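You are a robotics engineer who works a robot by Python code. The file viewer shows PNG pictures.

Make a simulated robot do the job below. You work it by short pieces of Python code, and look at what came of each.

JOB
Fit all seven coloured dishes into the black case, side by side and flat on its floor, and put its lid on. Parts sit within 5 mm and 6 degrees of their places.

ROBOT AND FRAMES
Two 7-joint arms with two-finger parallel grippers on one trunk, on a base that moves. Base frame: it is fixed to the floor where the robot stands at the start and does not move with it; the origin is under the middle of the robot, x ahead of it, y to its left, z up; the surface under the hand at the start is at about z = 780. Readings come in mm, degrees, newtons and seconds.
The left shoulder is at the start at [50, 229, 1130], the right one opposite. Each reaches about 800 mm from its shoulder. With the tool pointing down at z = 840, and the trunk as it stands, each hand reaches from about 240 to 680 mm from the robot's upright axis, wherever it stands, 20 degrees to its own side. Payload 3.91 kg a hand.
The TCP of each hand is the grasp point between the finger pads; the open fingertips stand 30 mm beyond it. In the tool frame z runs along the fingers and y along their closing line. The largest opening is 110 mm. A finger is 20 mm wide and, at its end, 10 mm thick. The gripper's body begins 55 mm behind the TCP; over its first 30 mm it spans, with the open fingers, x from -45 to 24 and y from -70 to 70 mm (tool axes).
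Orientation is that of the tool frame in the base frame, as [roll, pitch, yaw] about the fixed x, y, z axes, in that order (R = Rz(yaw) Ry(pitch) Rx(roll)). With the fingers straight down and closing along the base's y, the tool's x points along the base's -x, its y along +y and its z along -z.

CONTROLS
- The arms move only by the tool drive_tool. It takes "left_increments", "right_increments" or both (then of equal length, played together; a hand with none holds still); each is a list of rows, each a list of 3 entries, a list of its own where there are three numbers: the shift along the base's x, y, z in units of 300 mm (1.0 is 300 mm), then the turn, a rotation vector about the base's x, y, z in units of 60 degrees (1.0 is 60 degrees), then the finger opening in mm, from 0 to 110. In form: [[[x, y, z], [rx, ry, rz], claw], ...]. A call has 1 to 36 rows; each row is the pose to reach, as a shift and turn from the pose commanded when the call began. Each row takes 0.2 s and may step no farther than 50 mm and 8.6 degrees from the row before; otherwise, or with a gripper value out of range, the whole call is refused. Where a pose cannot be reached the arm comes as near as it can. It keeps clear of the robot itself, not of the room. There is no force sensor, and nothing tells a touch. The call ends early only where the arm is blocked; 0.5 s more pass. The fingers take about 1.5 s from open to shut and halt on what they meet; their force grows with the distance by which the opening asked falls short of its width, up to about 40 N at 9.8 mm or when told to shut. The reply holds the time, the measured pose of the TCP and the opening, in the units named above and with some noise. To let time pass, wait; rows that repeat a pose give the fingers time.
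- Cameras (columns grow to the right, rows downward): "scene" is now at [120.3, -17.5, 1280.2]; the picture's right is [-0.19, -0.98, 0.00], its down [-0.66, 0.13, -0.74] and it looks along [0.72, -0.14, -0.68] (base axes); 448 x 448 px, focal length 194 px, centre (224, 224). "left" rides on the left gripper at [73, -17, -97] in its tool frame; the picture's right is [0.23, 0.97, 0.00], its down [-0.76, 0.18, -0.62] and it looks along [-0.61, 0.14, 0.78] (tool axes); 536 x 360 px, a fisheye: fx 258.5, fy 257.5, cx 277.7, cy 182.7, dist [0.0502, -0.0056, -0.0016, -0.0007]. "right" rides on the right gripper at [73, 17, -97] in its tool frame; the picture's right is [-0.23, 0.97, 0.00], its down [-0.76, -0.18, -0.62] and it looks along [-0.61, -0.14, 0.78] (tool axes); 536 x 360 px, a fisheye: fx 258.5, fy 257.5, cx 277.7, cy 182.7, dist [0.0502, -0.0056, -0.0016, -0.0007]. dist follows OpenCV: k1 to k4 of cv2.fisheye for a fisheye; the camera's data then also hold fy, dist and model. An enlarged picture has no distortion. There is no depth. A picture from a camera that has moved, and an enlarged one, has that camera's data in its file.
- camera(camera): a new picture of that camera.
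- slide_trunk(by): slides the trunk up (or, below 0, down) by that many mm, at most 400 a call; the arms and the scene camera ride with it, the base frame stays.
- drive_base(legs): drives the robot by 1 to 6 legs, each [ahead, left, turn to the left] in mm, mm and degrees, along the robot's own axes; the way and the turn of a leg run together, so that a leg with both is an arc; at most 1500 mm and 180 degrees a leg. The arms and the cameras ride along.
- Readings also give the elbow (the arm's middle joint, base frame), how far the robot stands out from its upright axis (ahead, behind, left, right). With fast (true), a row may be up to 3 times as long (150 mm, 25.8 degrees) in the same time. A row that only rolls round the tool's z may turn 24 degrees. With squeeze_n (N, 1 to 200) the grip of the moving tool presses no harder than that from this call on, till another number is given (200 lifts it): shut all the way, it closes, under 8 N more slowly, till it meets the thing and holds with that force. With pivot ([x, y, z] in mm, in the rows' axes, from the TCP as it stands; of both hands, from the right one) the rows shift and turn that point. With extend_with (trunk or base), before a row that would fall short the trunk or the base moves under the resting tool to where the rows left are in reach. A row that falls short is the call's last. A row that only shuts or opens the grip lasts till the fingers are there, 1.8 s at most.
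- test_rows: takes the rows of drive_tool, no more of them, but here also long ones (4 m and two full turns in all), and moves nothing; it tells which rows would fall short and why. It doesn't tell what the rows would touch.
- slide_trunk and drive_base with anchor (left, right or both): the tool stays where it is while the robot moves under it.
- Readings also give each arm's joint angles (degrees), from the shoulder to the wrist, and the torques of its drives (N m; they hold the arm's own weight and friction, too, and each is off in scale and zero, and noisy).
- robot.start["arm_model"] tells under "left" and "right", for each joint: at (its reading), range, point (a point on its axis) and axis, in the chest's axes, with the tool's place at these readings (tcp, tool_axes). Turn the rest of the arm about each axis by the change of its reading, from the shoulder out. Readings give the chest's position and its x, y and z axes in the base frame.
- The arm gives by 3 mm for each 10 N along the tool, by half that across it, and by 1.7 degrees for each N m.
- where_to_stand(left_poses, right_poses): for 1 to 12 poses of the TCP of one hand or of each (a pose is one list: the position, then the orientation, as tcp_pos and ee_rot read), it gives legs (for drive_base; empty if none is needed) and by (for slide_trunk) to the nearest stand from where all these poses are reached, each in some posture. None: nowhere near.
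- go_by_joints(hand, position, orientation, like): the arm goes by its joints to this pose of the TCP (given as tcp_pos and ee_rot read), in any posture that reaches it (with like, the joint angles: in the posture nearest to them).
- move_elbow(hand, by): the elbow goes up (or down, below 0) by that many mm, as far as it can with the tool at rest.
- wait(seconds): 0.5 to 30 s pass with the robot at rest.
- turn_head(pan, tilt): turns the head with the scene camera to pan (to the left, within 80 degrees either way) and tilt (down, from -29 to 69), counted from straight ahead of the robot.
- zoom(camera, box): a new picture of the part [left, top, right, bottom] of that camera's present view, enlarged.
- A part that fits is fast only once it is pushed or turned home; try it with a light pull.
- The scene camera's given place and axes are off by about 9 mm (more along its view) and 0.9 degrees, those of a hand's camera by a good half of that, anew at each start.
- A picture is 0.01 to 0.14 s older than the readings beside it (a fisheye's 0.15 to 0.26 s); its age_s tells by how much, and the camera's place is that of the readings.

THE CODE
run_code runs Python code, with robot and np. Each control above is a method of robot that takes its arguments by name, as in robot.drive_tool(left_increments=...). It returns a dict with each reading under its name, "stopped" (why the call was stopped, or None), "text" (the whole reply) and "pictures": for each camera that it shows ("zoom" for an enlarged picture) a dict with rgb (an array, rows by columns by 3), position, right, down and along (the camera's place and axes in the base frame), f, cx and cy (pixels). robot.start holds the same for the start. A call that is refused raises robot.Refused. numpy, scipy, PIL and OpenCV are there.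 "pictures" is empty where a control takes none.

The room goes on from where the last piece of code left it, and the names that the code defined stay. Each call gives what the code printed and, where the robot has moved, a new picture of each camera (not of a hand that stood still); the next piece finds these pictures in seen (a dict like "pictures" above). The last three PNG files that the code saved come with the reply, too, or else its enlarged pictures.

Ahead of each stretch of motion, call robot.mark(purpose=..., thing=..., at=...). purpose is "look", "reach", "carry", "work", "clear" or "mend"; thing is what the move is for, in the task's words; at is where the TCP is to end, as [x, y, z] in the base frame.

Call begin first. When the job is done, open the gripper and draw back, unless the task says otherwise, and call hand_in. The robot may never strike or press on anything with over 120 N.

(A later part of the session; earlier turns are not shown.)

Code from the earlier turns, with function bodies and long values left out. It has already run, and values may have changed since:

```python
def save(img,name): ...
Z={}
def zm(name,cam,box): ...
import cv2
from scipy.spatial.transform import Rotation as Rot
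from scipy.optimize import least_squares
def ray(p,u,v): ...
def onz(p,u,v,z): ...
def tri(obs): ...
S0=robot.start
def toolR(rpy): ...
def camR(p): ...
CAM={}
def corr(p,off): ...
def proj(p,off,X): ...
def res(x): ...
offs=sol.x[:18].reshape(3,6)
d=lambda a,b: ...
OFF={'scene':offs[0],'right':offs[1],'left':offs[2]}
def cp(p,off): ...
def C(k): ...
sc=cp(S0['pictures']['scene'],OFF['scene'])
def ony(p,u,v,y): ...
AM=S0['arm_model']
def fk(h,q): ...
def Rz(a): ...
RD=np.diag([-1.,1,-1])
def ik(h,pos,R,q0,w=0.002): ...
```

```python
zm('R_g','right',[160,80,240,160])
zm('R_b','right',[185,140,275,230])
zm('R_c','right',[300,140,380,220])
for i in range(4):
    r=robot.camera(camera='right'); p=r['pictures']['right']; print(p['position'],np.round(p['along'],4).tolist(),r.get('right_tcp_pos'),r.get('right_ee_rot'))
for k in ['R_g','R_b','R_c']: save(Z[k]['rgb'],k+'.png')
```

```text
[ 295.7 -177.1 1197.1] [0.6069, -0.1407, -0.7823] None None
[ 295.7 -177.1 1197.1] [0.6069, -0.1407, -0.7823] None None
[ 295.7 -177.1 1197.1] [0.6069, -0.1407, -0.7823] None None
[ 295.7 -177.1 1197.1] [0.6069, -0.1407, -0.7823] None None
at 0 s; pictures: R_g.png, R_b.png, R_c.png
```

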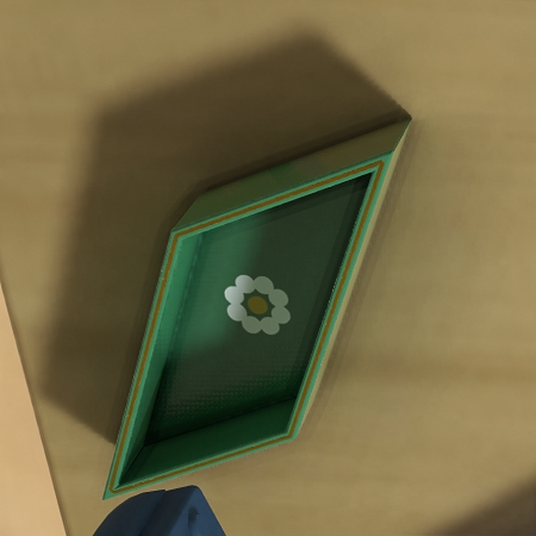

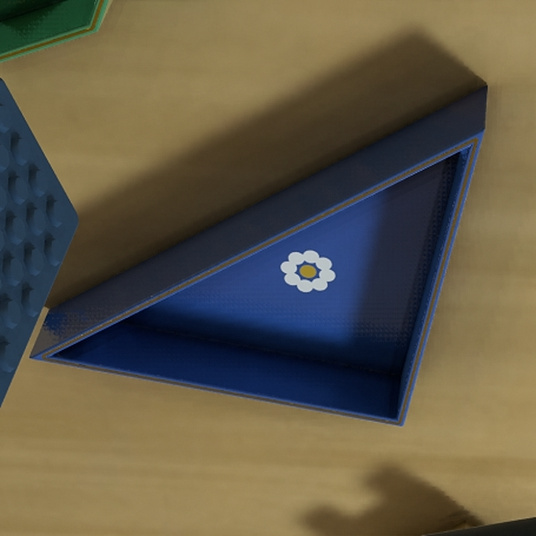

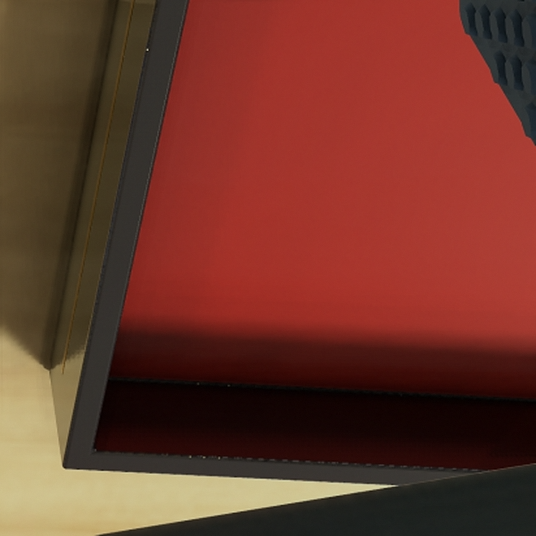

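```python
from scipy import ndimage as ndi
from scipy.optimize import minimize
Z0=np.zeros(6)
def R2(a): a=np.radians(a); return np.array([[np.cos(a),-np.sin(a)],[np.sin(a),np.cos(a)]])
def inset(poly,d):
    poly=np.array(poly,float);n=len(poly);out=[]
    for i in range(n):
        a,b,c=poly[i-1],poly[i],poly[(i+1)%n]
        e1=(b-a)/np.linalg.norm(b-a);e2=(c-b)/np.linalg.norm(c-b)
        n1=np.array([-e1[1],e1[0]]);n2=np.array([-e2[1],e2[0]])
        out.append(b+np.linalg.solve(np.array([n1,n2]),[d,d]))
    return np.array(out)
def shapes(S,g):
    q=S/4;r=np.sqrt(2)
    def t(h): return np.array([[2*h/3,0],[-h/3,h],[-h/3,-h]])   # apex along +x, origin at the centroid
    sh={'L':t(2*q),'M':t(r*q),'S':t(q),'Q':np.array([[1,1],[-1,1],[-1,-1],[1,-1]])*q*r/2,
        'P':np.array([[-.5,-1.5],[.5,-.5],[.5,1.5],[-.5,.5]])*q}
    return {k:inset(v,g) for k,v in sh.items()}
SH=shapes(196.5,0.75)
SH['C']=np.array([[1,1],[-1,1],[-1,-1],[1,-1]])*108.3
WALL={k:3.0 for k in 'LMSQP'};WALL['C']=8.0
KIND=dict(green='P',blue1='L',blue2='L',yellow='M',pink1='S',pink2='S',white='Q',case='C')
def place(poly,pose): return poly@R2(pose[2]).T+np.array(pose[:2])
def at_z(xy,z): xy=np.atleast_2d(xy); return np.c_[xy,np.full(len(xy),z)]
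def sample(p,X):
    uv=proj(p,Z0,X); img=p['rgb']
    if 'f32' not in p: p['f32']=img.astype(np.float32)
    ok=(uv[:,0]>1)&(uv[:,0]<img.shape[1]-2)&(uv[:,1]>1)&(uv[:,1]<img.shape[0]-2)
    c=np.stack([ndi.map_coordinates(p['f32'][...,k],[uv[:,1]-.5,uv[:,0]-.5],order=1,mode='nearest') for k in range(3)],1)
    return c,ok
def ortho(ps,c,size,z,N=800,ang=0,polys=(),gam=0.8):
    if isinstance(ps,dict): ps=[ps]
    s=(np.arange(N)+.5-N/2)*size/N
    A,B=np.meshgrid(-s,-s,indexing='ij')
    xy=np.c_[A.ravel(),B.ravel()]@R2(ang).T+np.array(c[:2])
    out=np.zeros((N*N,3))
    for p in ps:
        col,ok=sample(p,at_z(xy,z)); out[ok]=col[ok]
    im=np.ascontiguousarray((255*(out.reshape(N,N,3)/255)**gam).astype(np.uint8))
    for pl in polys:
        q=(np.array(pl)[:,:2]-np.array(c[:2]))@R2(ang)
        uv=np.c_[N/2-q[:,1]*N/size-.5,N/2-q[:,0]*N/size-.5]
        for i in range(len(uv)):
            a,b=uv[i],uv[(i+1)%len(uv)];L=max(2,int(np.linalg.norm(b-a)/9))
            for t in np.linspace(0,1,L):
                x=a+(b-a)*t; cv2.circle(im,(int(x[0]*16),int(x[1]*16)),12,(0,255,255),-1,cv2.LINE_AA,4)
    return im
def outl(n,pose): k=KIND[n]; return [place(SH[k],pose),place(inset(SH[k],WALL[k]),pose)]
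POSE=dict(green=[444.2,-365.0,50.3],blue1=[599.6,-340.5,17.5],yellow=[575.2,153,116.4],pink1=[779,70,136.8],blue2=[872,-163.5,220.5],pink2=[842.4,-508.1,85],white=[868.5,-410.7,-26],case=[597.0,-62.6,-17.45])
ZT=807.1
save(np.hstack([ortho(C('R_g'),POSE['green'],160,ZT,700,50.3,outl('green',POSE['green'])),ortho(C('R_b'),POSE['blue1'],210,ZT,700,17.5,outl('blue1',POSE['blue1']))]),'o1.png')
save(ortho([C('R_case'),C('R_c')],POSE['case'],250,826.5,900,-17.45,outl('case',POSE['case'])),'o2.png')
```

```text
at 0 s; pictures: o1.png, o2.png
```

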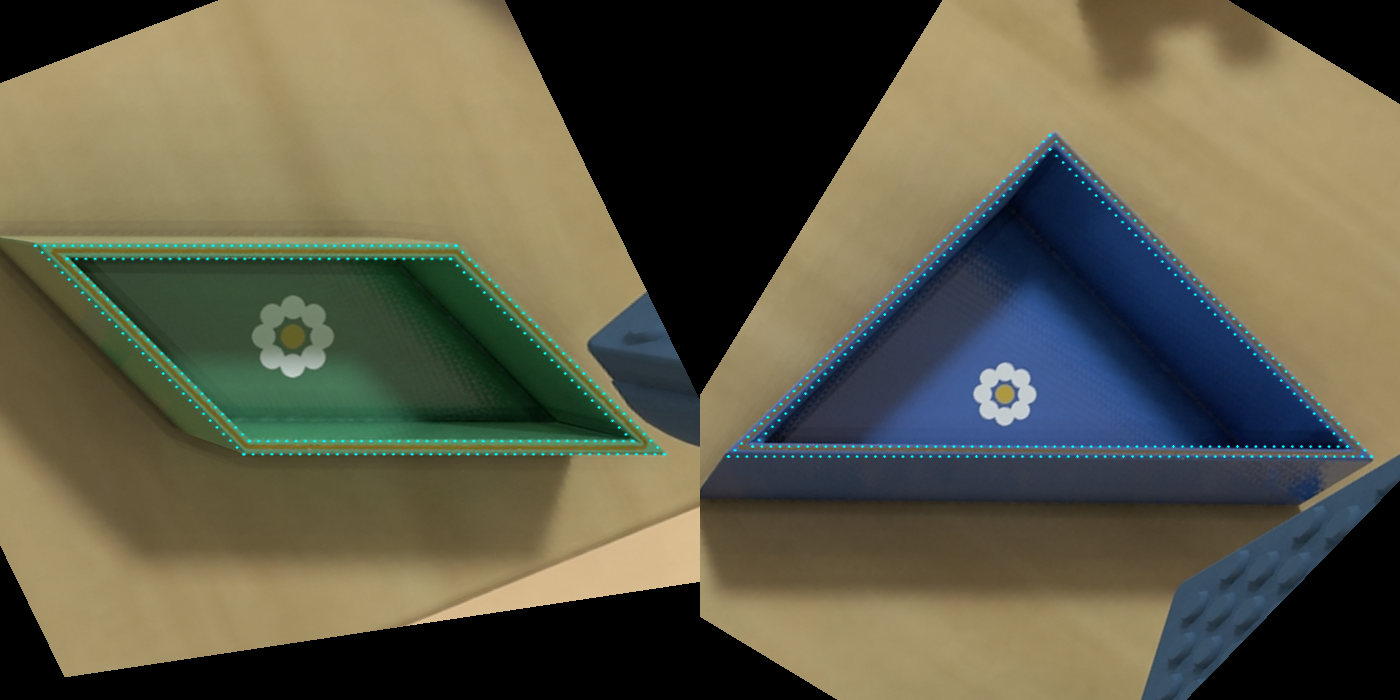

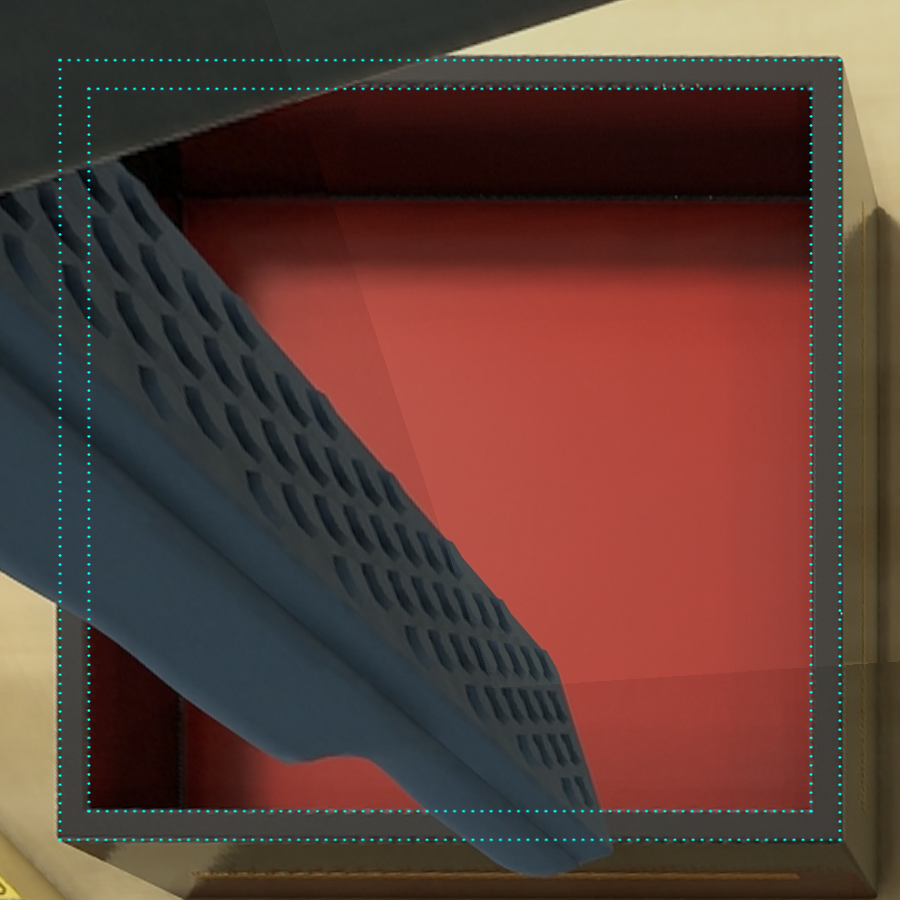

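```python
def toolview(p,tcp,R):
    q=dict(p); q.update(position=R.T@(p['position']-tcp),right=R.T@p['right'],down=R.T@p['down'],along=R.T@p['along']); return q
def onx(p,u,v,x):
    o,d=ray(p,u,v); return o+d*(x-o[0])/d[0]
tR=np.array(S0['right_tcp_pos']);RR=toolR(S0['right_ee_rot'])
p=toolview(C('R_f2'),tR,RR)
for x in (10,8):
    print(x,[onx(p,u,v,x) for u,v in [(57,130),(100,115),(133,121),(160,155),(192,195),(220,196),(246,196),(290,240),(335,290),(465,415),(340,450)]])
p=toolview(C('R_f1'),tR,RR)
for x in (10,8):
    print(x,[onx(p,u,v,x) for u,v in [(385,89),(355,92),(335,100),(300,145),(272,200),(220,224),(160,320),(50,475)]])
# side view of the finger in the plane x=+9
def planeimg(p,x,y0,y1,z0,z1,res=0.12):
    ys=np.arange(y0,y1,res);zs=np.arange(z0,z1,res);Y,Zz=np.meshgrid(ys,zs)
    c,ok=sample(p,np.c_[np.full(Y.size,x),Y.ravel(),Zz.ravel()]);c[~ok]=0
    im=np.ascontiguousarray((255*(c.reshape(len(zs),len(ys),3)/255)**0.55).astype(np.uint8))
    for y in np.arange(np.ceil(y0/5)*5,y1,5): cv2.line(im,(int((y-y0)/res),0),(int((y-y0)/res),12),(255,255,0),1); cv2.putText(im,str(int(y)),(int((y-y0)/res)-10,26),0,.4,(255,255,0))
    for z in np.arange(np.ceil(z0/5)*5,z1,5): cv2.line(im,(0,int((z-z0)/res)),(12,int((z-z0)/res)),(255,255,0),1); cv2.putText(im,str(int(z)),(14,int((z-z0)/res)+4),0,.4,(255,255,0))
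    return im
save(np.hstack([planeimg(toolview(C('R_f1'),tR,RR),9,-85,-45,-40,40),planeimg(toolview(C('R_f2'),tR,RR),9,45,85,-40,40)]),'f.png')
# case floor
cc=np.array(POSE['case'][:2]);U=R2(-17.45)@[1,0];V=R2(-17.45)@[0,1]
def onplane(p,u,v,n,d0):
    o,d=ray(p,u,v);n=np.r_[n,0];return o+d*(d0-o@n)/(d@n)
print(onplane(C('R_c'),300,388,U,cc@U+100.5),onplane(C('R_c'),300,461,U,cc@U+100.5),onplane(C('L_case'),181,240,V,cc@V-100.5),onplane(C('L_case'),150,250,V,cc@V-100.5),onplane(C('case'),200,120,U,cc@U+100.5))
```

```text
10 [array([10.  , 54.72, 29.07]), array([10.  , 61.34, 30.81]), array([10.  , 64.57, 26.67]), array([10.  , 64.16, 15.36]), array([10.  , 63.75,  3.84]), array([10.  , 66.4 ,  2.31]), array([10.  , 68.88,  1.13]), array([10.  , 68.9 , -9.61]), array([ 10.  ,  68.53, -19.83]), array([ 10.  ,  68.97, -39.88]), array([ 10.  ,  58.26, -41.5 ])]
8 [array([ 8.  , 55.84, 33.12]), array([ 8.  , 62.67, 34.91]), array([ 8.  , 66.  , 30.64]), array([ 8.  , 65.57, 18.98]), array([ 8.  , 65.16,  7.1 ]), array([ 8.  , 67.89,  5.52]), array([ 8.  , 70.45,  4.3 ]), array([ 8.  , 70.47, -6.77]), array([  8.  ,  70.08, -17.31]), array([  8.  ,  70.54, -37.99]), array([  8.  ,  59.49, -39.66])]
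10 [array([ 10.  , -54.67,  29.35]), array([ 10.  , -59.98,  30.53]), array([ 10.  , -62.86,  29.37]), array([ 10.  , -64.13,  17.94]), array([ 10.  , -62.99,   4.89]), array([ 10.  , -69.12,   1.68]), array([ 10.  , -68.49, -16.11]), array([ 10.  , -69.39, -37.67])]
8 [array([  8.  , -56.98,  33.41]), array([  8.  , -62.46,  34.63]), array([  8.  , -65.43,  33.43]), array([  8.  , -66.73,  21.64]), array([  8.  , -65.57,   8.18]), array([  8.  , -71.88,   4.87]), array([  8.  , -71.23, -13.47]), array([  8.  , -72.16, -35.71])]
[ 685.16 -117.3   791.3 ] [ 682.85 -124.64  826.81] [ 552.07 -153.83  788.19] [ 548.69 -152.76  824.73] [708.98 -41.5  791.43]
at 0 s; pictures: f.png
```

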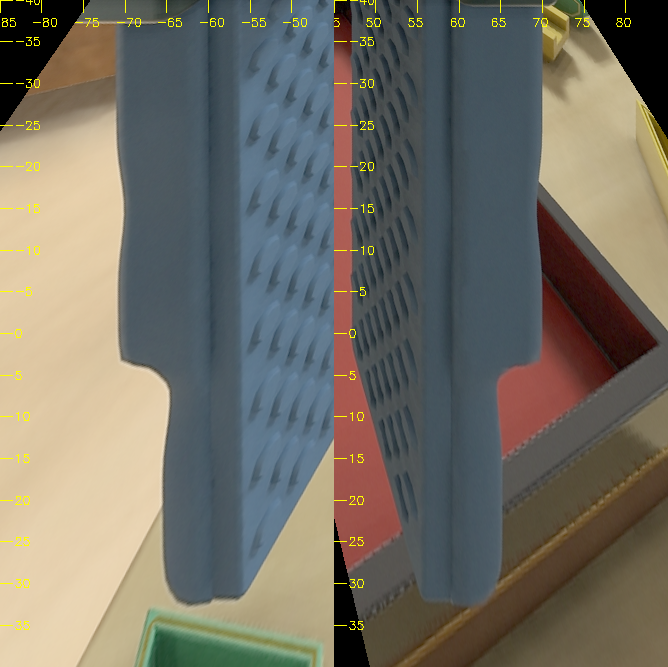

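```python
WALL={k:3.3 for k in 'LMSQP'};WALL['C']=8.0
SH['C']=np.array([[1,1],[-1,1],[-1,-1],[1,-1]])*108.4
VIEWS=[]
def snap(cam,pts,tile=150,pad=8):
    """still pictures: the whole view and enlarged tiles over the 3D points"""
    full=robot.camera(camera=cam)['pictures'][cam]
    H,W=full['rgb'].shape[:2]; tiles=[]
    for P3 in pts:
        uv=proj(full,OFF[cam],P3)
        lo=np.clip(uv.min(0)-pad,0,[W,H]);hi=np.clip(uv.max(0)+pad,0,[W,H])
        if (hi-lo).min()<10: continue
        n=np.ceil((hi-lo)/tile).astype(int); st=(hi-lo)/n
        for i in range(n[0]):
            for j in range(n[1]):
                c=lo+st*[i+.5,j+.5]; hs=max(st.max()/2+3,W/12)
                b=[int(max(0,c[0]-hs)),int(max(0,c[1]-hs)),int(min(W,c[0]+hs)),int(min(H,c[1]+hs))]
                tiles.append(robot.zoom(camera=cam,box=b)['pictures']['zoom'])
    tiles.sort(key=lambda t:t['f'])
    v=dict(cam=cam,full=full,tiles=tiles,id=len(VIEWS),obs=[],dp=np.zeros(6)); VIEWS.append(v); return v
def pics(v): return [cp(t,OFF[v['cam']]+v['dp']) for t in v['tiles']]
def msample(ps,X):
    out=np.zeros((len(X),3));good=np.zeros(len(X),bool)
    for p in ps:
        c,ok=sample(p,X); out[ok]=c[ok]; good|=ok
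    return out,good
MOUNT={'right':np.array([73.,17,-97]),'left':np.array([73.,-17,-97])}
RM={h:toolR(S0[h+'_ee_rot']).T@camR(S0['pictures'][h]) for h in ('right','left')}
RM['left']=np.diag([1,-1,1])@RM['right']@np.diag([-1,1,1])
def tool_of(p,h):
    R=camR(p)@RM[h].T; return np.array(p['position'])-R@MOUNT[h],R
def hidden(v,X,w):
    """True where the own gripper covers the point"""
    if v['cam']=='scene' or w is None: return np.zeros(len(X),bool)
    t,R=tool_of(v['full'],v['cam']); o=R.T@(corr(v['full'],OFF[v['cam']])[0]-t); Q=(X-t)@R; D=Q-o; hid=np.zeros(len(X),bool)
    m=1.5;h=w/2
    bx=[([-10-m,h-m,-60],[10+m,h+10+m,30+m]),([-10-m,-h-10-m,-60],[10+m,-h+m,30+m]),([-10-m,h,-60],[10+m,h+15+m,4]),([-10-m,-h-15-m,-60],[10+m,-h,4]),
        ([-13,-h-18,-60],[13,h+18,-36]),([-45,-72,-90],[25,72,-53])]
    for lo,hi in bx:
        with np.errstate(divide='ignore',invalid='ignore'):
            t1=(np.array(lo)-o)/D;t2=(np.array(hi)-o)/D
        a=np.minimum(t1,t2).max(1);b=np.maximum(t1,t2).min(1); hid|=(a<b)&(a<1)&(b>0)
    return hid
def chunks(v,n,pose,z,rng,clen=14,vis=None):
    k=KIND[n];w=WALL[k];mid=place(inset(SH[k],w/2),pose);ps=pics(v);out=[]
    s=np.arange(-rng-w/2-1.5,rng+w/2+1.5,0.1)
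    for e in range(len(mid)):
        a,b=mid[e],mid[(e+1)%len(mid)];L=np.linalg.norm(b-a);t=(b-a)/L;nn=np.array([t[1],-t[0]])
        m0=6 if k!='C' else 8; nc=max(2,int((L-2*m0)/clen)); ed=np.linspace(m0,L-m0,nc+1)
        for i in range(nc):
            al=np.linspace(ed[i],ed[i+1],14)
            XY=a+al[:,None,None]*t+s[None,:,None]*nn
            c0=a+al.mean()*t
            chk=at_z(np.array([a+al[0]*t,a+al[-1]*t,c0+nn*w/2,c0-nn*w/2]),z)
            if hidden(v,chk,v.get('w')).any(): continue
            if vis is not None and not vis(chk).all(): continue
            col,ok=msample(ps,at_z(XY.reshape(-1,2),z))
            if not ok.all(): continue
            pr=np.sqrt(col.reshape(14,len(s),3).mean(0)+4)
            g=np.linalg.norm(ndi.gaussian_filter1d(pr,1.5,axis=0,order=1),axis=1)*10
            G=np.sqrt(g+0.02)
            sc=np.interp(s-w/2,s,G)+np.interp(s+w/2,s,G)
            if k!='C':
                yb=ndi.gaussian_filter1d(pr[:,0]-pr[:,2] if k!='M' else -pr[:,1],1.5)
                rid=np.minimum(yb-np.interp(s-1.0,s,yb),yb-np.interp(s+1.0,s,yb))
                sc=sc+1.5*np.sqrt(np.maximum(rid,0)+0.02)
            out.append(dict(e=e,c=c0,n=nn,s=s,sc=sc,pr=pr))
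    return out
def fit(v,n,pose,z,rng=3.,ra=2.5,vis=None,store=True,tag=None,quiet=False):
    pose=np.array(pose,float)
    for it,(r_,a_,st) in enumerate([(rng,ra,0.3),(0.9,0.8,0.1)]):
        ch=chunks(v,n,pose,z,r_+2.5,vis=vis)
        if len(ch)<3: print(n,'too few chunks'); return pose
        g=np.arange(-r_,r_+.01,st); A=np.arange(-a_,a_+.01,st*0.6)
        TX,TY,TA=np.meshgrid(g,g,A,indexing='ij'); tot=np.zeros(TX.shape)
        for c in ch:
            r=c['c']-pose[:2]; c['lev']=np.radians(1)*(-r[1]*c['n'][0]+r[0]*c['n'][1])
            tot+=np.interp(TX*c['n'][0]+TY*c['n'][1]+TA*c['lev'],c['s'],c['sc'])
        i=np.unravel_index(tot.argmax(),tot.shape); dlt=np.array([TX[i],TY[i],TA[i]]); pose=pose+dlt
    ob=[];per={}
    p0=cp(v['full'],OFF[v['cam']]+v['dp']);Rc=camR(p0)
    for c in ch:
        s0=dlt[:2]@c['n']+dlt[2]*c['lev']; m=np.abs(c['s']-s0)<0.9
        j=np.argmax(np.where(m,c['sc'],-1))
        if not(m[j-1] and m[j+1]): continue
        X=at_z(c['c']+c['n']*c['s'][j],z)[0]; q=Rc.T@(X-p0['position'])
        ob.append((c['e'],q/np.linalg.norm(q))); per.setdefault(c['e'],[]).append(c['s'][j]-s0)
    if store:
        tg=tag or n; v['obs']=[o for o in v['obs'] if o[0]!=tg]+[(tg,n,ob)]
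    if not quiet: print(v['id'],v['cam'],n,pose,'edges',{e:(len(x),round(float(np.median(x)),2),round(float(np.std(x)),2)) for e,x in per.items()})
    return pose
def box3(n,pose,z): return at_z(place(inset(SH[KIND[n]],-4),pose),z)
ZC=826.5
vR=snap('right',[box3(n,POSE[n],ZC if n=='case' else ZT) for n in ('green','blue1','case','yellow')],tile=90); vR['w']=110
vL=snap('left',[box3(n,POSE[n],ZC if n=='case' else ZT) for n in ('case','yellow','pink1')],tile=90); vL['w']=110
vS=snap('scene',[box3(n,POSE[n],ZC if n=='case' else ZT) for n in POSE],tile=75,pad=3)
for n in ('green','blue1','case','yellow'): fit(vR,n,POSE[n],ZC if n=='case' else ZT)
for n in ('case','yellow','pink1'): fit(vL,n,POSE[n],ZC if n=='case' else ZT)
save(np.vstack([np.hstack([ortho(pics(vS),POSE[n],220 if KIND[n]=='L' else 150,ZT,420,0,outl(n,POSE[n])) for n in row]) for row in (('pink1','blue2','white'),('yellow','blue1','pink2'))]),'o1.png')
```

```text
0 right green [ 444.   -364.6    49.94] edges {1: (5, 0.03, 0.06), 2: (3, 0.04, 0.05), 3: (5, 0.15, 0.11)}
0 right blue1 [ 599.4 -339.8   16.9] edges {0: (8, -0.05, 0.07), 1: (11, 0.02, 0.05)}
0 right case [597.   -63.   -17.75] edges {0: (2, 0.65, 0.01), 1: (8, -0.02, 0.12), 2: (13, 0.3, 0.33)}
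0 right yellow [574.9  152.1  116.88] edges {0: (5, -0.07, 0.09), 1: (8, -0.07, 0.04)}
1 left case [597.2  -63.2  -17.51] edges {0: (4, 0.07, 0.03), 1: (13, 0.0, 0.08), 2: (13, -0.05, 0.04)}
1 left yellow [575.1  152.4  116.76] edges {0: (5, 0.05, 0.01), 1: (8, 0.05, 0.05), 2: (4, 0.29, 0.4)}
1 left pink1 [779.    70.1  136.98] edges {0: (3, -0.07, 0.05), 1: (3, 0.74, 0.02), 2: (2, -0.16, 0.03)}
at 0 s; pictures: o1.png
```

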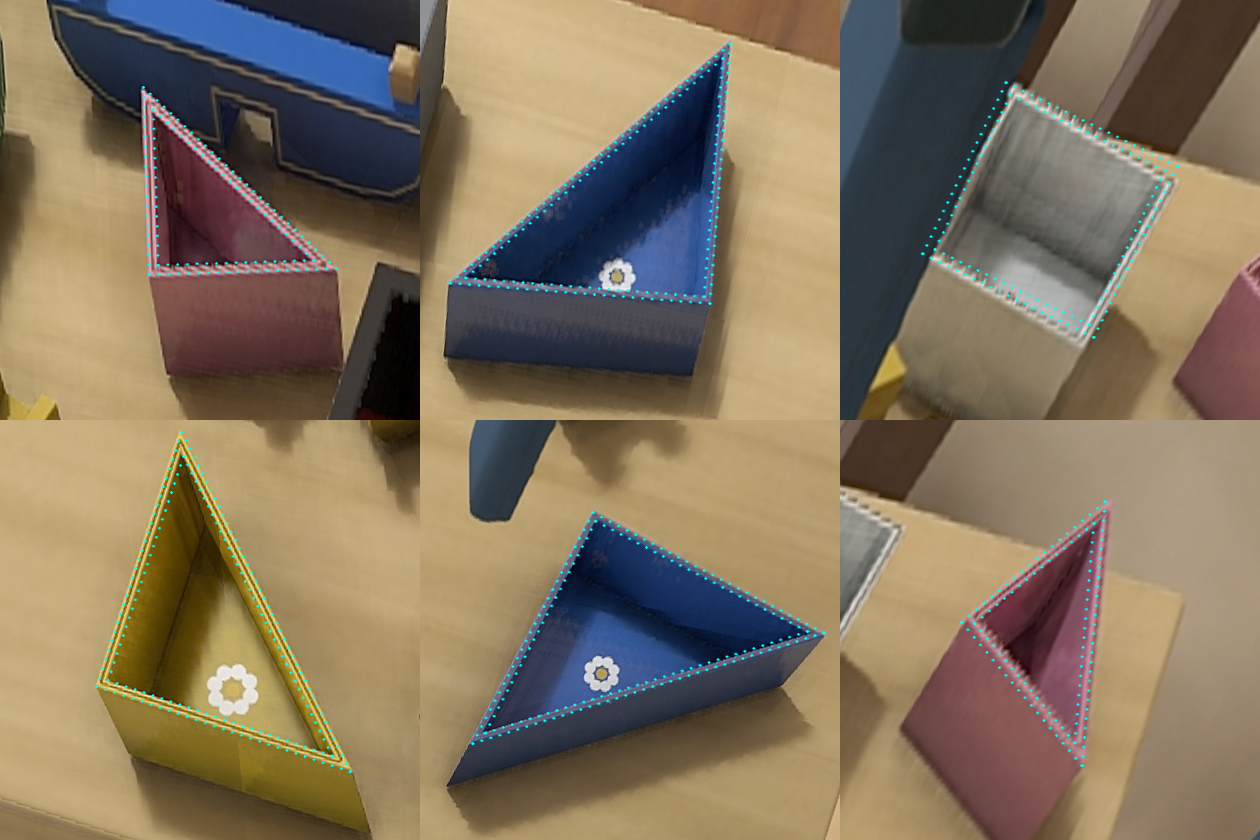

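```python
def hidden(v,X,w):
    if v['cam']=='scene' or w is None: return np.zeros(len(X),bool)
    t,R=tool_of(v['full'],v['cam']); o=R.T@(corr(v['full'],OFF[v['cam']])[0]-t); Q=(X-t)@R; D=Q-o; hid=np.zeros(len(X),bool)
    m=1.5;h=w/2
    bx=[([-10-m,h-m,-60],[10+m,h+10+m,30+m]),([-10-m,-h-10-m,-60],[10+m,-h+m,30+m]),([-10-m,h,-60],[10+m,h+15+m,4]),([-10-m,-h-15-m,-60],[10+m,-h,4]),
        ([-13,h,-60],[13,h+18,-36]),([-13,-h-18,-60],[13,-h,-36]),([-45,-72,-90],[25,72,-53])]
    for lo,hi in bx:
        with np.errstate(divide='ignore',invalid='ignore'):
            t1=(np.array(lo)-o)/D;t2=(np.array(hi)-o)/D
        a=np.minimum(t1,t2).max(1);b=np.maximum(t1,t2).min(1); hid|=(a<b)&(a<1)&(b>0)
    return hid
POSE['white']=[866,-413,-28]
for n in ('green','blue1'): POSE[n]=fit(vR,n,POSE[n],ZT)
fit(vR,'case',POSE['case'],ZC);fit(vR,'yellow',POSE['yellow'],ZT)
for n in ('case','yellow','pink1'): POSE[n]=fit(vL,n,POSE[n],ZC if n=='case' else ZT)
for n in POSE:
    r=fit(vS,n,POSE[n],ZC if n=='case' else ZT,ra=4)
    if n in('blue2','white','pink2'): POSE[n]=r
q=200.8/4
LAY=dict(blue1=[0,-4/3*q,90],blue2=[4/3*q,0,180],yellow=[-4/3*q,4/3*q,135],pink1=[q,5/3*q,270],white=[0,q,45],pink2=[-2/3*q,0,0],green=[-1.5*q,-.5*q,0])
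HI=100.4
def sep(A,B):
    best=-1e9
    for P_,Q_ in ((A,B),(B,A)):
        for i in range(len(P_)):
            t=P_[(i+1)%len(P_)]-P_[i];nn=np.array([t[1],-t[0]])/np.linalg.norm(t)
            best=max(best,((Q_-P_[i])@nn).min())
    return best
def gaps(L):
    pl={n:place(SH[KIND[n]],L[n]) for n in L};ns=list(L);g={}
    for i,a in enumerate(ns):
        for nm,val in (('far',HI-pl[a][:,0].max()),('near',HI+pl[a][:,0].min()),('left',HI-pl[a][:,1].max()),('right',HI+pl[a][:,1].min())): g[a,nm]=val
        for b in ns[i+1:]: g[a,b]=sep(pl[a],pl[b])
    return g
def plan(fixed,bonus={},rot=False):
    free=[n for n in LAY if n not in fixed]
    def mk(x):
        L={n:np.array(fixed[n],float) for n in fixed}
        for i,n in enumerate(free): L[n]=np.array(LAY[n],float)+np.r_[x[3*i:3*i+2],x[3*i+2] if rot else 0]
        return L
    def f(x):
        g=gaps(mk(x)); return np.log(sum(np.exp(-(v+bonus.get(k,bonus.get(k[::-1],0)))/0.35) for k,v in g.items() if k[0] in free or k[1] in free))+1e-3*x@x
    s=minimize(f,np.zeros(3*len(free)),method='BFGS'); return mk(s.x)
def showg(L): print({f'{a}-{b}':round(float(v),1) for (a,b),v in gaps(L).items() if v<4.5})
L=plan({});showg(L)
BON={('green','near'):1.3,('green','right'):1.0,('blue1','right'):1.3,('blue1','near'):1.0,('blue1','far'):1.0,('green','blue1'):1.0,('yellow','near'):1.3,('yellow','left'):1.3,('yellow','green'):1.0,('blue2','far'):1.2,('blue2','blue1'):1.0,('blue2','right'):1,('blue2','left'):1}
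L=plan({},BON);showg(L);print(L)
def c2b(l,case=None):
    case=POSE['case'] if case is None else case
    return np.r_[R2(case[2])@np.array(l[:2])+case[:2],l[2]+case[2]]
def b2c(p,case=None):
    case=POSE['case'] if case is None else case
    return np.r_[R2(-case[2])@(np.array(p[:2])-case[:2]),p[2]-case[2]]
# grip: centre offset along the dish's x, and the opening at contact
GR={}
for k in 'LMS':
    inn=inset(SH[k],WALL[k]); a=inn[0,0]-10; b=inn[1,0]; GR[k]=((a+b)/2,a-b-20)
for k in 'QP':
    inn=inset(SH[k],WALL[k]); GR[k]=(0,2*inn[:,0].max()-20)
print(GR)
```

```text
0 right green [ 444.   -364.6    49.94] edges {1: (5, 0.03, 0.06), 2: (3, 0.04, 0.05), 3: (5, 0.15, 0.11)}
0 right blue1 [ 599.4 -339.8   16.9] edges {0: (8, -0.05, 0.07), 1: (11, 0.02, 0.05)}
0 right case [597.4  -63.4  -17.39] edges {0: (1, 0.69, 0.0), 1: (7, 0.18, 0.17), 2: (13, -0.02, 0.05), 3: (6, 0.4, 0.14)}
0 right yellow [574.9  152.1  116.88] edges {0: (5, -0.07, 0.09), 1: (8, -0.07, 0.04)}
1 left case [597.2  -63.2  -17.51] edges {0: (4, 0.07, 0.03), 1: (13, 0.0, 0.08), 2: (13, -0.05, 0.04)}
1 left yellow [575.1  152.4  116.76] edges {0: (5, 0.05, 0.01), 1: (8, 0.05, 0.05), 2: (4, 0.29, 0.4)}
1 left pink1 [779.4   69.8  137.04] edges {0: (3, 0.34, 0.03), 1: (5, 0.24, 0.03), 2: (3, 0.25, 0.03)}
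2 scene green [ 443.6  -364.5    49.94] edges {1: (5, 0.09, 0.07), 2: (3, 0.02, 0.04), 3: (5, 0.14, 0.13)}
2 scene blue1 [ 599.2 -339.9   16.9] edges {0: (8, 0.03, 0.06), 1: (12, 0.09, 0.06), 2: (3, 0.77, 0.05)}
2 scene yellow [575.1  152.6  116.82] edges {0: (5, 0.06, 0.04), 1: (8, 0.01, 0.04), 2: (4, 0.04, 0.33)}
2 scene pink1 [778.6   70.2  137.04] edges {0: (3, 0.19, 0.02), 1: (5, 0.08, 0.03), 2: (3, 0.24, 0.1)}
2 scene blue2 [ 872.7  -163.6   220.62] edges {0: (8, 0.25, 0.15), 1: (12, 0.3, 0.07), 2: (7, 0.47, 0.13)}
2 scene pink2 [ 843.8 -509.7   83.8] edges {0: (2, 0.12, 0.16), 1: (5, 0.07, 0.04), 2: (3, 0.04, 0.03)}
2 scene white [ 866.   -409.9   -29.62] edges {0: (2, 0.06, 0.07), 1: (3, 0.32, 0.32), 2: (3, 0.21, 0.24), 3: (2, 0.07, 0.28)}
2 scene case [597.8  -62.   -17.57] edges {0: (13, 0.1, 0.18), 1: (5, 0.32, 0.25), 2: (4, 0.46, 0.05), 3: (13, 0.01, 0.09)}
{'blue1-far': 3.5, 'blue1-near': 4.4, 'blue1-right': 2.0, 'blue1-blue2': 2.1, 'blue1-white': 2.5, 'blue1-pink2': 2.4, 'blue1-green': 2.5, 'blue2-far': 2.0, 'blue2-right': 3.4, 'blue2-pink1': 2.3, 'blue2-white': 2.6, 'blue2-pink2': 2.5, 'yellow-near': 2.3, 'yellow-left': 2.3, 'yellow-pink1': 3.8, 'yellow-white': 2.4, 'yellow-pink2': 3.5, 'yellow-green': 2.4, 'pink1-far': 2.9, 'pink1-left': 2.2, 'pink1-white': 2.3, 'white-left': 2.9, 'white-pink2': 2.2, 'white-green': 4.1, 'pink2-green': 2.1, 'green-near': 2.1, 'green-right': 3.2}
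{'blue1-far': 2.3, 'blue1-right': 1.3, 'blue1-blue2': 1.8, 'blue1-white': 3.7, 'blue1-pink2': 2.7, 'blue1-green': 4.1, 'blue2-far': 1.4, 'blue2-right': 3.0, 'blue2-pink1': 2.9, 'blue2-white': 3.1, 'blue2-pink2': 3.6, 'yellow-near': 1.9, 'yellow-left': 1.9, 'yellow-pink1': 4.4, 'yellow-white': 3.1, 'yellow-green': 2.7, 'pink1-far': 3.2, 'pink1-left': 2.7, 'pink1-white': 2.7, 'white-left': 3.7, 'white-pink2': 2.7, 'white-green': 4.0, 'pink2-green': 2.6, 'green-near': 1.3, 'green-right': 2.7}
{'blue1': array([  1.64, -67.08,  90.  ]), 'blue2': array([ 66.97,  -1.  , 180.  ]), 'yellow': array([-66.55,  66.55, 135.  ]), 'pink1': array([ 49.86,  82.1 , 270.  ]), 'white': array([-0.31, 48.65, 45.  ]), 'pink2': array([-33.27,  -2.02,   0.  ]), 'green': array([-75.29, -25.78,   0.  ])}
{'L': (np.float64(10.536217536194487), np.float64(58.472435072388976)), 'M': (np.float64(5.7400910781242), np.float64(29.695676323967263)), 'S': (np.float64(2.348717536194483), np.float64(9.347435072388965)), 'Q': (0, np.float64(41.3732412515783)), 'P': (0, np.float64(21.025))}
at 0 s; pictures: none, as the robot has not moved
```

```python
LAST={k:S0[k] for k in S0 if k!='pictures'}
CLAW={'right':110.,'left':110.}
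LOG=[]
def now(h):
    t,R=tool_of(robot.camera(camera=h)['pictures'][h],h); return t,R
def yaw_of(R): M=R@RD.T; return np.degrees(np.arctan2(M[1,0]-M[0,1],M[0,0]+M[1,1]))
def tilt_of(R): return np.degrees(Rot.from_matrix(R@(Rz(yaw_of(R))@RD).T).as_rotvec())
def rows_for(h,wps,vmax=42,wmax=7.8,rad=35,n=None,level=True,start=None,slow_end=0,endR=None):
    """wps: [x,y,z,yaw,opening]; rounded corners, eased ends"""
    t0,R0=start or now(h); y0=yaw_of(R0)
    W=[np.r_[t0,y0,CLAW[h]]]+[np.array(w,float) for w in wps]
    W[0][3]+=360*np.round((W[1][3]-y0)/360); y0=W[0][3]
    pts=[W[0]]
    rads=rad if np.ndim(rad) else [rad]*len(W)
    for i in range(1,len(W)-1):
        a,b,c=W[i-1],W[i],W[i+1]; r_=rads[i-1]
        fa=min(.5,r_/max(1e-6,np.linalg.norm((b-a)[:3])));fc=min(.5,r_/max(1e-6,np.linalg.norm((c-b)[:3])))
        A=b+(a-b)*fa;B=b+(c-b)*fc
        pts+=[(1-s)**2*A+2*s*(1-s)*b+s*s*B for s in np.linspace(0,1,12)]
    pts.append(W[-1]); pts=np.array(pts); d=np.diff(pts,axis=0)
    cost=np.maximum(np.linalg.norm(d[:,:3],axis=1)/vmax,np.abs(d[:,3])/wmax)+1e-9; cum=np.r_[0,np.cumsum(cost)]
    for N in range(max(2,n or 2),200):
        k=np.arange(N); vel=np.minimum(1,np.minimum((k+1)/2.5,(N-k)/(3.0+slow_end)))
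        if vel.sum()>=cum[-1]: break
    s=np.cumsum(vel)/vel.sum()*cum[-1]
    Q=np.stack([np.interp(s,cum,pts[:,j]) for j in range(5)],1)
    tl=np.radians(tilt_of(R0)) if level else np.zeros(3); rows=[]
    for qq,f in zip(Q,s/cum[-1]):
        Rr=Rot.from_rotvec([0,0,np.radians(qq[3]-y0)])*Rot.from_rotvec(-tl*f)
        if endR is not None: Rr=Rot.from_rotvec(np.radians(endR)*f)*Rr
        rows.append([((qq[:3]-t0)/300).tolist(),(np.degrees(Rr.as_rotvec())/60).tolist(),float(np.clip(qq[4],0,110))])
    return rows
def pack(left=None,right=None):
    n=max(len(left or []),len(right or []));kw={}
    for h,r in (('left',left),('right',right)):
        if r: kw[h+'_increments']=r+[r[-1]]*(n-len(r))
    return kw
def report(r,hs=('left','right')):
    LAST.update({k:v for k,v in r.items() if k!='pictures'})
    print('t',r.get('clock'),'stopped',r['stopped'])
    for h in hs:
        t,R=now(h); LOG.append((h,t,R,r[h+'_tcp_pos'],r[h+'_ee_rot']))
        print(h,'tcp',t,'yaw %.2f'%yaw_of(R),'tilt',tilt_of(R)[:2],'| read',r[h+'_tcp_pos'],r[h+'_ee_rot'],'w',r[h+'_gripper_width'],'q',r[h+'_joint angles'],'tq',r[h+'_joint torques'])
def run(left=None,right=None,**k):
    r=robot.drive_tool(**pack(left,right),**k)
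    for h,x in (('left',left),('right',right)):
        if x: CLAW[h]=x[-1][2]
    report(r,[h for h,x in (('left',left),('right',right)) if x]); return r
def test(left=None,right=None): r=robot.test_rows(**pack(left,right)); print(r['text']); return r
def grip_xy(n,pose): return place(np.array([[GR[KIND[n]][0],0]]),pose)[0]
g=grip_xy('green',POSE['green']); psi=POSE['green'][2]-90
rows=rows_for('right',[[*g,872,psi,10]]); print(len(rows)); test(right=rows)
robot.mark(purpose='reach',thing='green dish',at=[*map(float,g),822])
r=run(right=rows); print(r['text'])
v=snap('right',[box3('green',POSE['green'],ZT),box3('blue1',POSE['blue1'],ZT)],tile=110); v['w']=10
pg=fit(v,'green',POSE['green'],ZT); pb=fit(v,'blue1',POSE['blue1'],ZT)
save(np.hstack([ortho(pics(v),pg,160,ZT,800,pg[2],outl('green',pg)),ortho(pics(v),pb,210,ZT,800,pb[2],outl('blue1',pb))]),'o1.png')
```

```text
9
every row is in reach
t 2.3 stopped None
right tcp [ 443.19 -365.32  870.82] yaw -40.37 tilt [0.12 0.19] | read [443.1, -366.8, 870.8] [-179.9, -0.3, 139.7] w 9.9 q [76.4, 68.0, -85.3, 100.1, -96.2, 83.2, -107.5] tq [8.89, 1.64, 6.1, 0.42, -0.07, -0.15, 0.1]
clock: 2.3
left_tcp_pos: [459.2, 110.2, 1104.0]
left_ee_rot: [180.0, 0.2, 180.0]
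left_gripper_width: 110.1
left_joint angles: [101.8, 28.2, -76.0, 90.7, -78.8, 109.2, -114.4]
left_joint torques: [9.76, -0.56, 7.51, -0.55, 0.02, -0.14, -0.16]
left_elbow: [326.8, 359.9, 1192.2]
right_tcp_pos: [443.1, -366.8, 870.8]
right_ee_rot: [-179.9, -0.3, 139.7]
right_gripper_width: 9.9
right_joint angles: [76.4, 68.0, -85.3, 100.1, -96.2, 83.2, -107.5]
right_joint torques: [8.89, 1.64, 6.1, 0.42, -0.07, -0.15, 0.1]
right_elbow: [178.5, -506.8, 1096.3]
right joints allow a turn about the tool's z of: [280.0, -60.0]
trunk travel left (down, up): [-350.0, 153.0]
robot x, y, heading: [-1.1, 0.6, -0.1]
stands out: [505.0, 295.0, 426.0, 571.0]
chest position: [-0.5, 0.7, 1128.2]
chest axes: [[1.0, 0.0, 0.0], [0.0, 1.0, 0.0], [0.0, 0.0, 1.0]]
head pan, tilt: [-10.9, 42.5]
3 right green [ 443.1  -366.2    49.82] edges {1: (5, 0.04, 0.06), 2: (3, 0.01, 0.04), 3: (1, -0.63, 0.0)}
3 right blue1 [ 595.7 -343.1   16.6] edges {0: (6, -0.03, 0.05), 1: (7, 0.01, 0.12)}
at 2 s; pictures: scene, right, o1.png
```

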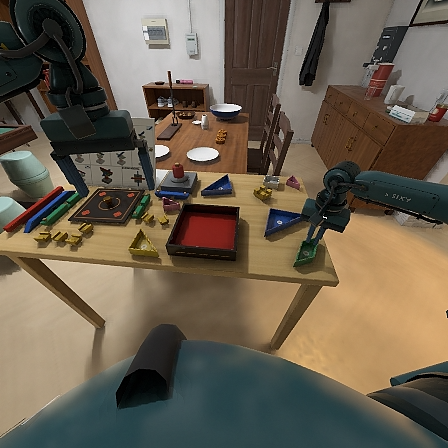

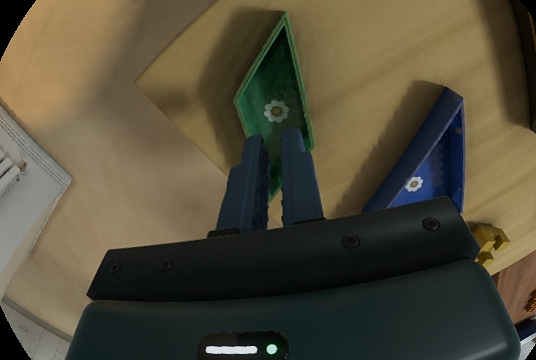

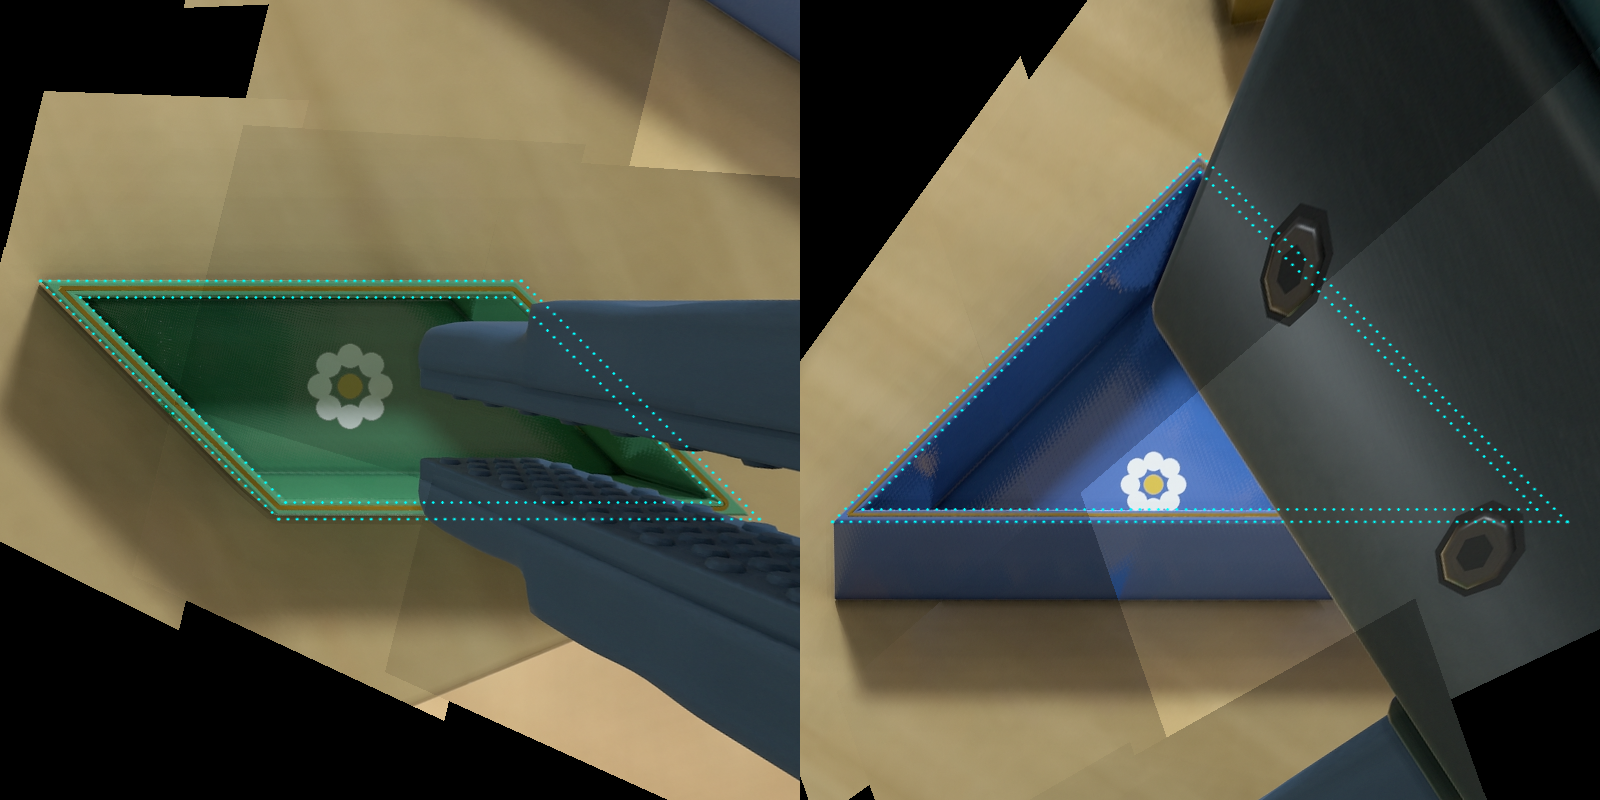

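```python
zm('R_f3','right',[220,110,330,220])
zm('S_f5','scene',[285,205,355,275])
v3=v
def fit2(v,n,pose,z,rng=3.,ra=2.5,vis=None,tag=None,er=2.0,quiet=False,skip=()):
    """rigid fit, then each edge on its own"""
    pose=fit(v,n,pose,z,rng,ra,vis,store=False,quiet=True)
    ch=chunks(v,n,pose,z,er+1.5,vis=vis); p0=cp(v['full'],OFF[v['cam']]+v['dp']);Rc=camR(p0); ob=[];per={}
    for e in sorted(set(c['e'] for c in ch)):
        if e in skip: continue
        cs=[c for c in ch if c['e']==e]; cm=np.mean([c['c'] for c in cs],0); t=np.array([-cs[0]['n'][1],cs[0]['n'][0]])
        O,Sl=np.meshgrid(np.arange(-er,er,.05),np.radians(np.arange(-.9,.91,.05)),indexing='ij');tot=-0.02*np.abs(np.degrees(Sl))
        for c in cs: tot=tot+np.interp(O+Sl*((c['c']-cm)@t),c['s'],c['sc'])
        i=np.unravel_index(tot.argmax(),tot.shape)
        for c in cs:
            s0=O[i]+Sl[i]*((c['c']-cm)@t); m=np.abs(c['s']-s0)<0.45; j=np.argmax(np.where(m,c['sc'],-1))
            if not(m[j-1] and m[j+1]): continue
            a,b,d=c['sc'][j-1:j+2]; sj=c['s'][j]+0.05*(a-d)/(a-2*b+d-1e-9)
            X=at_z(c['c']+c['n']*sj,z)[0]; q=Rc.T@(X-p0['position']); ob.append((e,q/np.linalg.norm(q))); per.setdefault(e,[]).append(sj)
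    tg=tag or n; v['obs']=[o for o in v['obs'] if o[0]!=tg]+[(tg,n,ob)]
    if not quiet: print(v['id'],v['cam'],n,pose,'edges',{e:(len(x),round(float(np.median(x)),2),round(float(np.std(x)),2)) for e,x in per.items()})
    return pose
for n in ('green','blue1','case','yellow'): fit2(vR,n,POSE[n],ZC if n=='case' else ZT)
for n in ('case','yellow','pink1'): fit2(vL,n,POSE[n],ZC if n=='case' else ZT)
for n in POSE: fit2(vS,n,POSE[n],ZC if n=='case' else ZT)
fit2(v3,'green',pg,ZT);fit2(v3,'blue1',pb,ZT)
save(np.hstack([ortho(pics(vR),POSE['green'],160,ZT,800,pg[2],outl('green',POSE['green'])),ortho(pics(vR),POSE['blue1'],210,ZT,800,pb[2],outl('blue1',POSE['blue1']))]),'o1.png')
save(Z['R_f3']['rgb'],'a.png');save(Z['S_f5']['rgb'],'b.png')
```

```text
0 right green [ 444.   -364.6    49.94] edges {0: (3, 1.1, 0.06), 1: (5, 0.07, 0.06), 2: (3, -0.01, 0.03), 3: (5, 0.11, 0.12)}
0 right blue1 [ 599.4 -339.8   16.9] edges {0: (8, -0.04, 0.04), 1: (11, 0.0, 0.04), 2: (6, 2.01, 0.05)}
0 right case [597.4  -63.4  -17.39] edges {0: (2, 1.41, 0.08), 1: (8, 0.18, 0.43), 2: (13, -0.03, 0.05), 3: (6, 0.4, 0.12)}
0 right yellow [574.9  152.1  116.94] edges {0: (5, -0.08, 0.1), 1: (8, -0.08, 0.02), 2: (5, 1.93, 0.06)}
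1 left case [597.2  -63.2  -17.51] edges {0: (13, 1.17, 0.04), 1: (13, 0.01, 0.09), 2: (13, -0.06, 0.04), 3: (4, 1.15, 0.03)}
1 left yellow [575.1  152.4  116.82] edges {0: (5, 0.06, 0.02), 1: (8, 0.05, 0.05), 2: (5, 1.39, 0.04)}
1 left pink1 [779.4  69.8 137.1] edges {0: (3, 0.33, 0.02), 1: (5, 0.24, 0.06), 2: (3, 0.21, 0.04)}
2 scene green [ 443.5  -364.5    49.94] edges {0: (3, 1.25, 0.08), 1: (5, 0.18, 0.07), 2: (3, -0.08, 0.02), 3: (5, 0.09, 0.12)}
2 scene blue1 [ 599.2 -339.9   16.9] edges {0: (8, 0.05, 0.06), 1: (12, 0.1, 0.05), 2: (8, 0.9, 0.1)}
2 scene yellow [575.1  152.6  116.82] edges {0: (5, 0.06, 0.05), 1: (8, 0.01, 0.04), 2: (5, 1.28, 0.04)}
2 scene pink1 [778.6   70.2  136.98] edges {0: (3, 0.22, 0.01), 1: (5, 0.1, 0.04), 2: (3, 0.18, 0.12)}
2 scene blue2 [ 872.7  -163.6   220.62] edges {0: (8, 0.24, 0.16), 1: (12, 0.31, 0.08), 2: (7, 0.49, 0.18)}
2 scene pink2 [ 843.8  -509.7    83.92] edges {0: (1, -0.02, 0.0), 1: (5, 0.06, 0.03), 2: (3, 0.03, 0.03)}
2 scene white [ 866.   -409.9   -29.26] edges {0: (2, -1.86, 0.16), 1: (3, 0.36, 0.42), 2: (3, 0.34, 0.23), 3: (3, 0.97, 0.39)}
2 scene case [597.8  -62.   -17.57] edges {0: (12, 0.05, 0.1), 1: (12, 0.99, 0.25), 2: (12, 1.0, 0.05), 3: (13, 0.01, 0.08)}
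3 right green [ 443.1  -366.2    49.76] edges {1: (5, -0.03, 0.01), 2: (3, 0.01, 0.04), 3: (1, -0.65, 0.0)}
3 right blue1 [ 595.6  -343.1    16.54] edges {0: (6, 0.0, 0.02), 1: (6, -0.03, 0.03)}
at 2 s; pictures: o1.png, a.png, b.png
```

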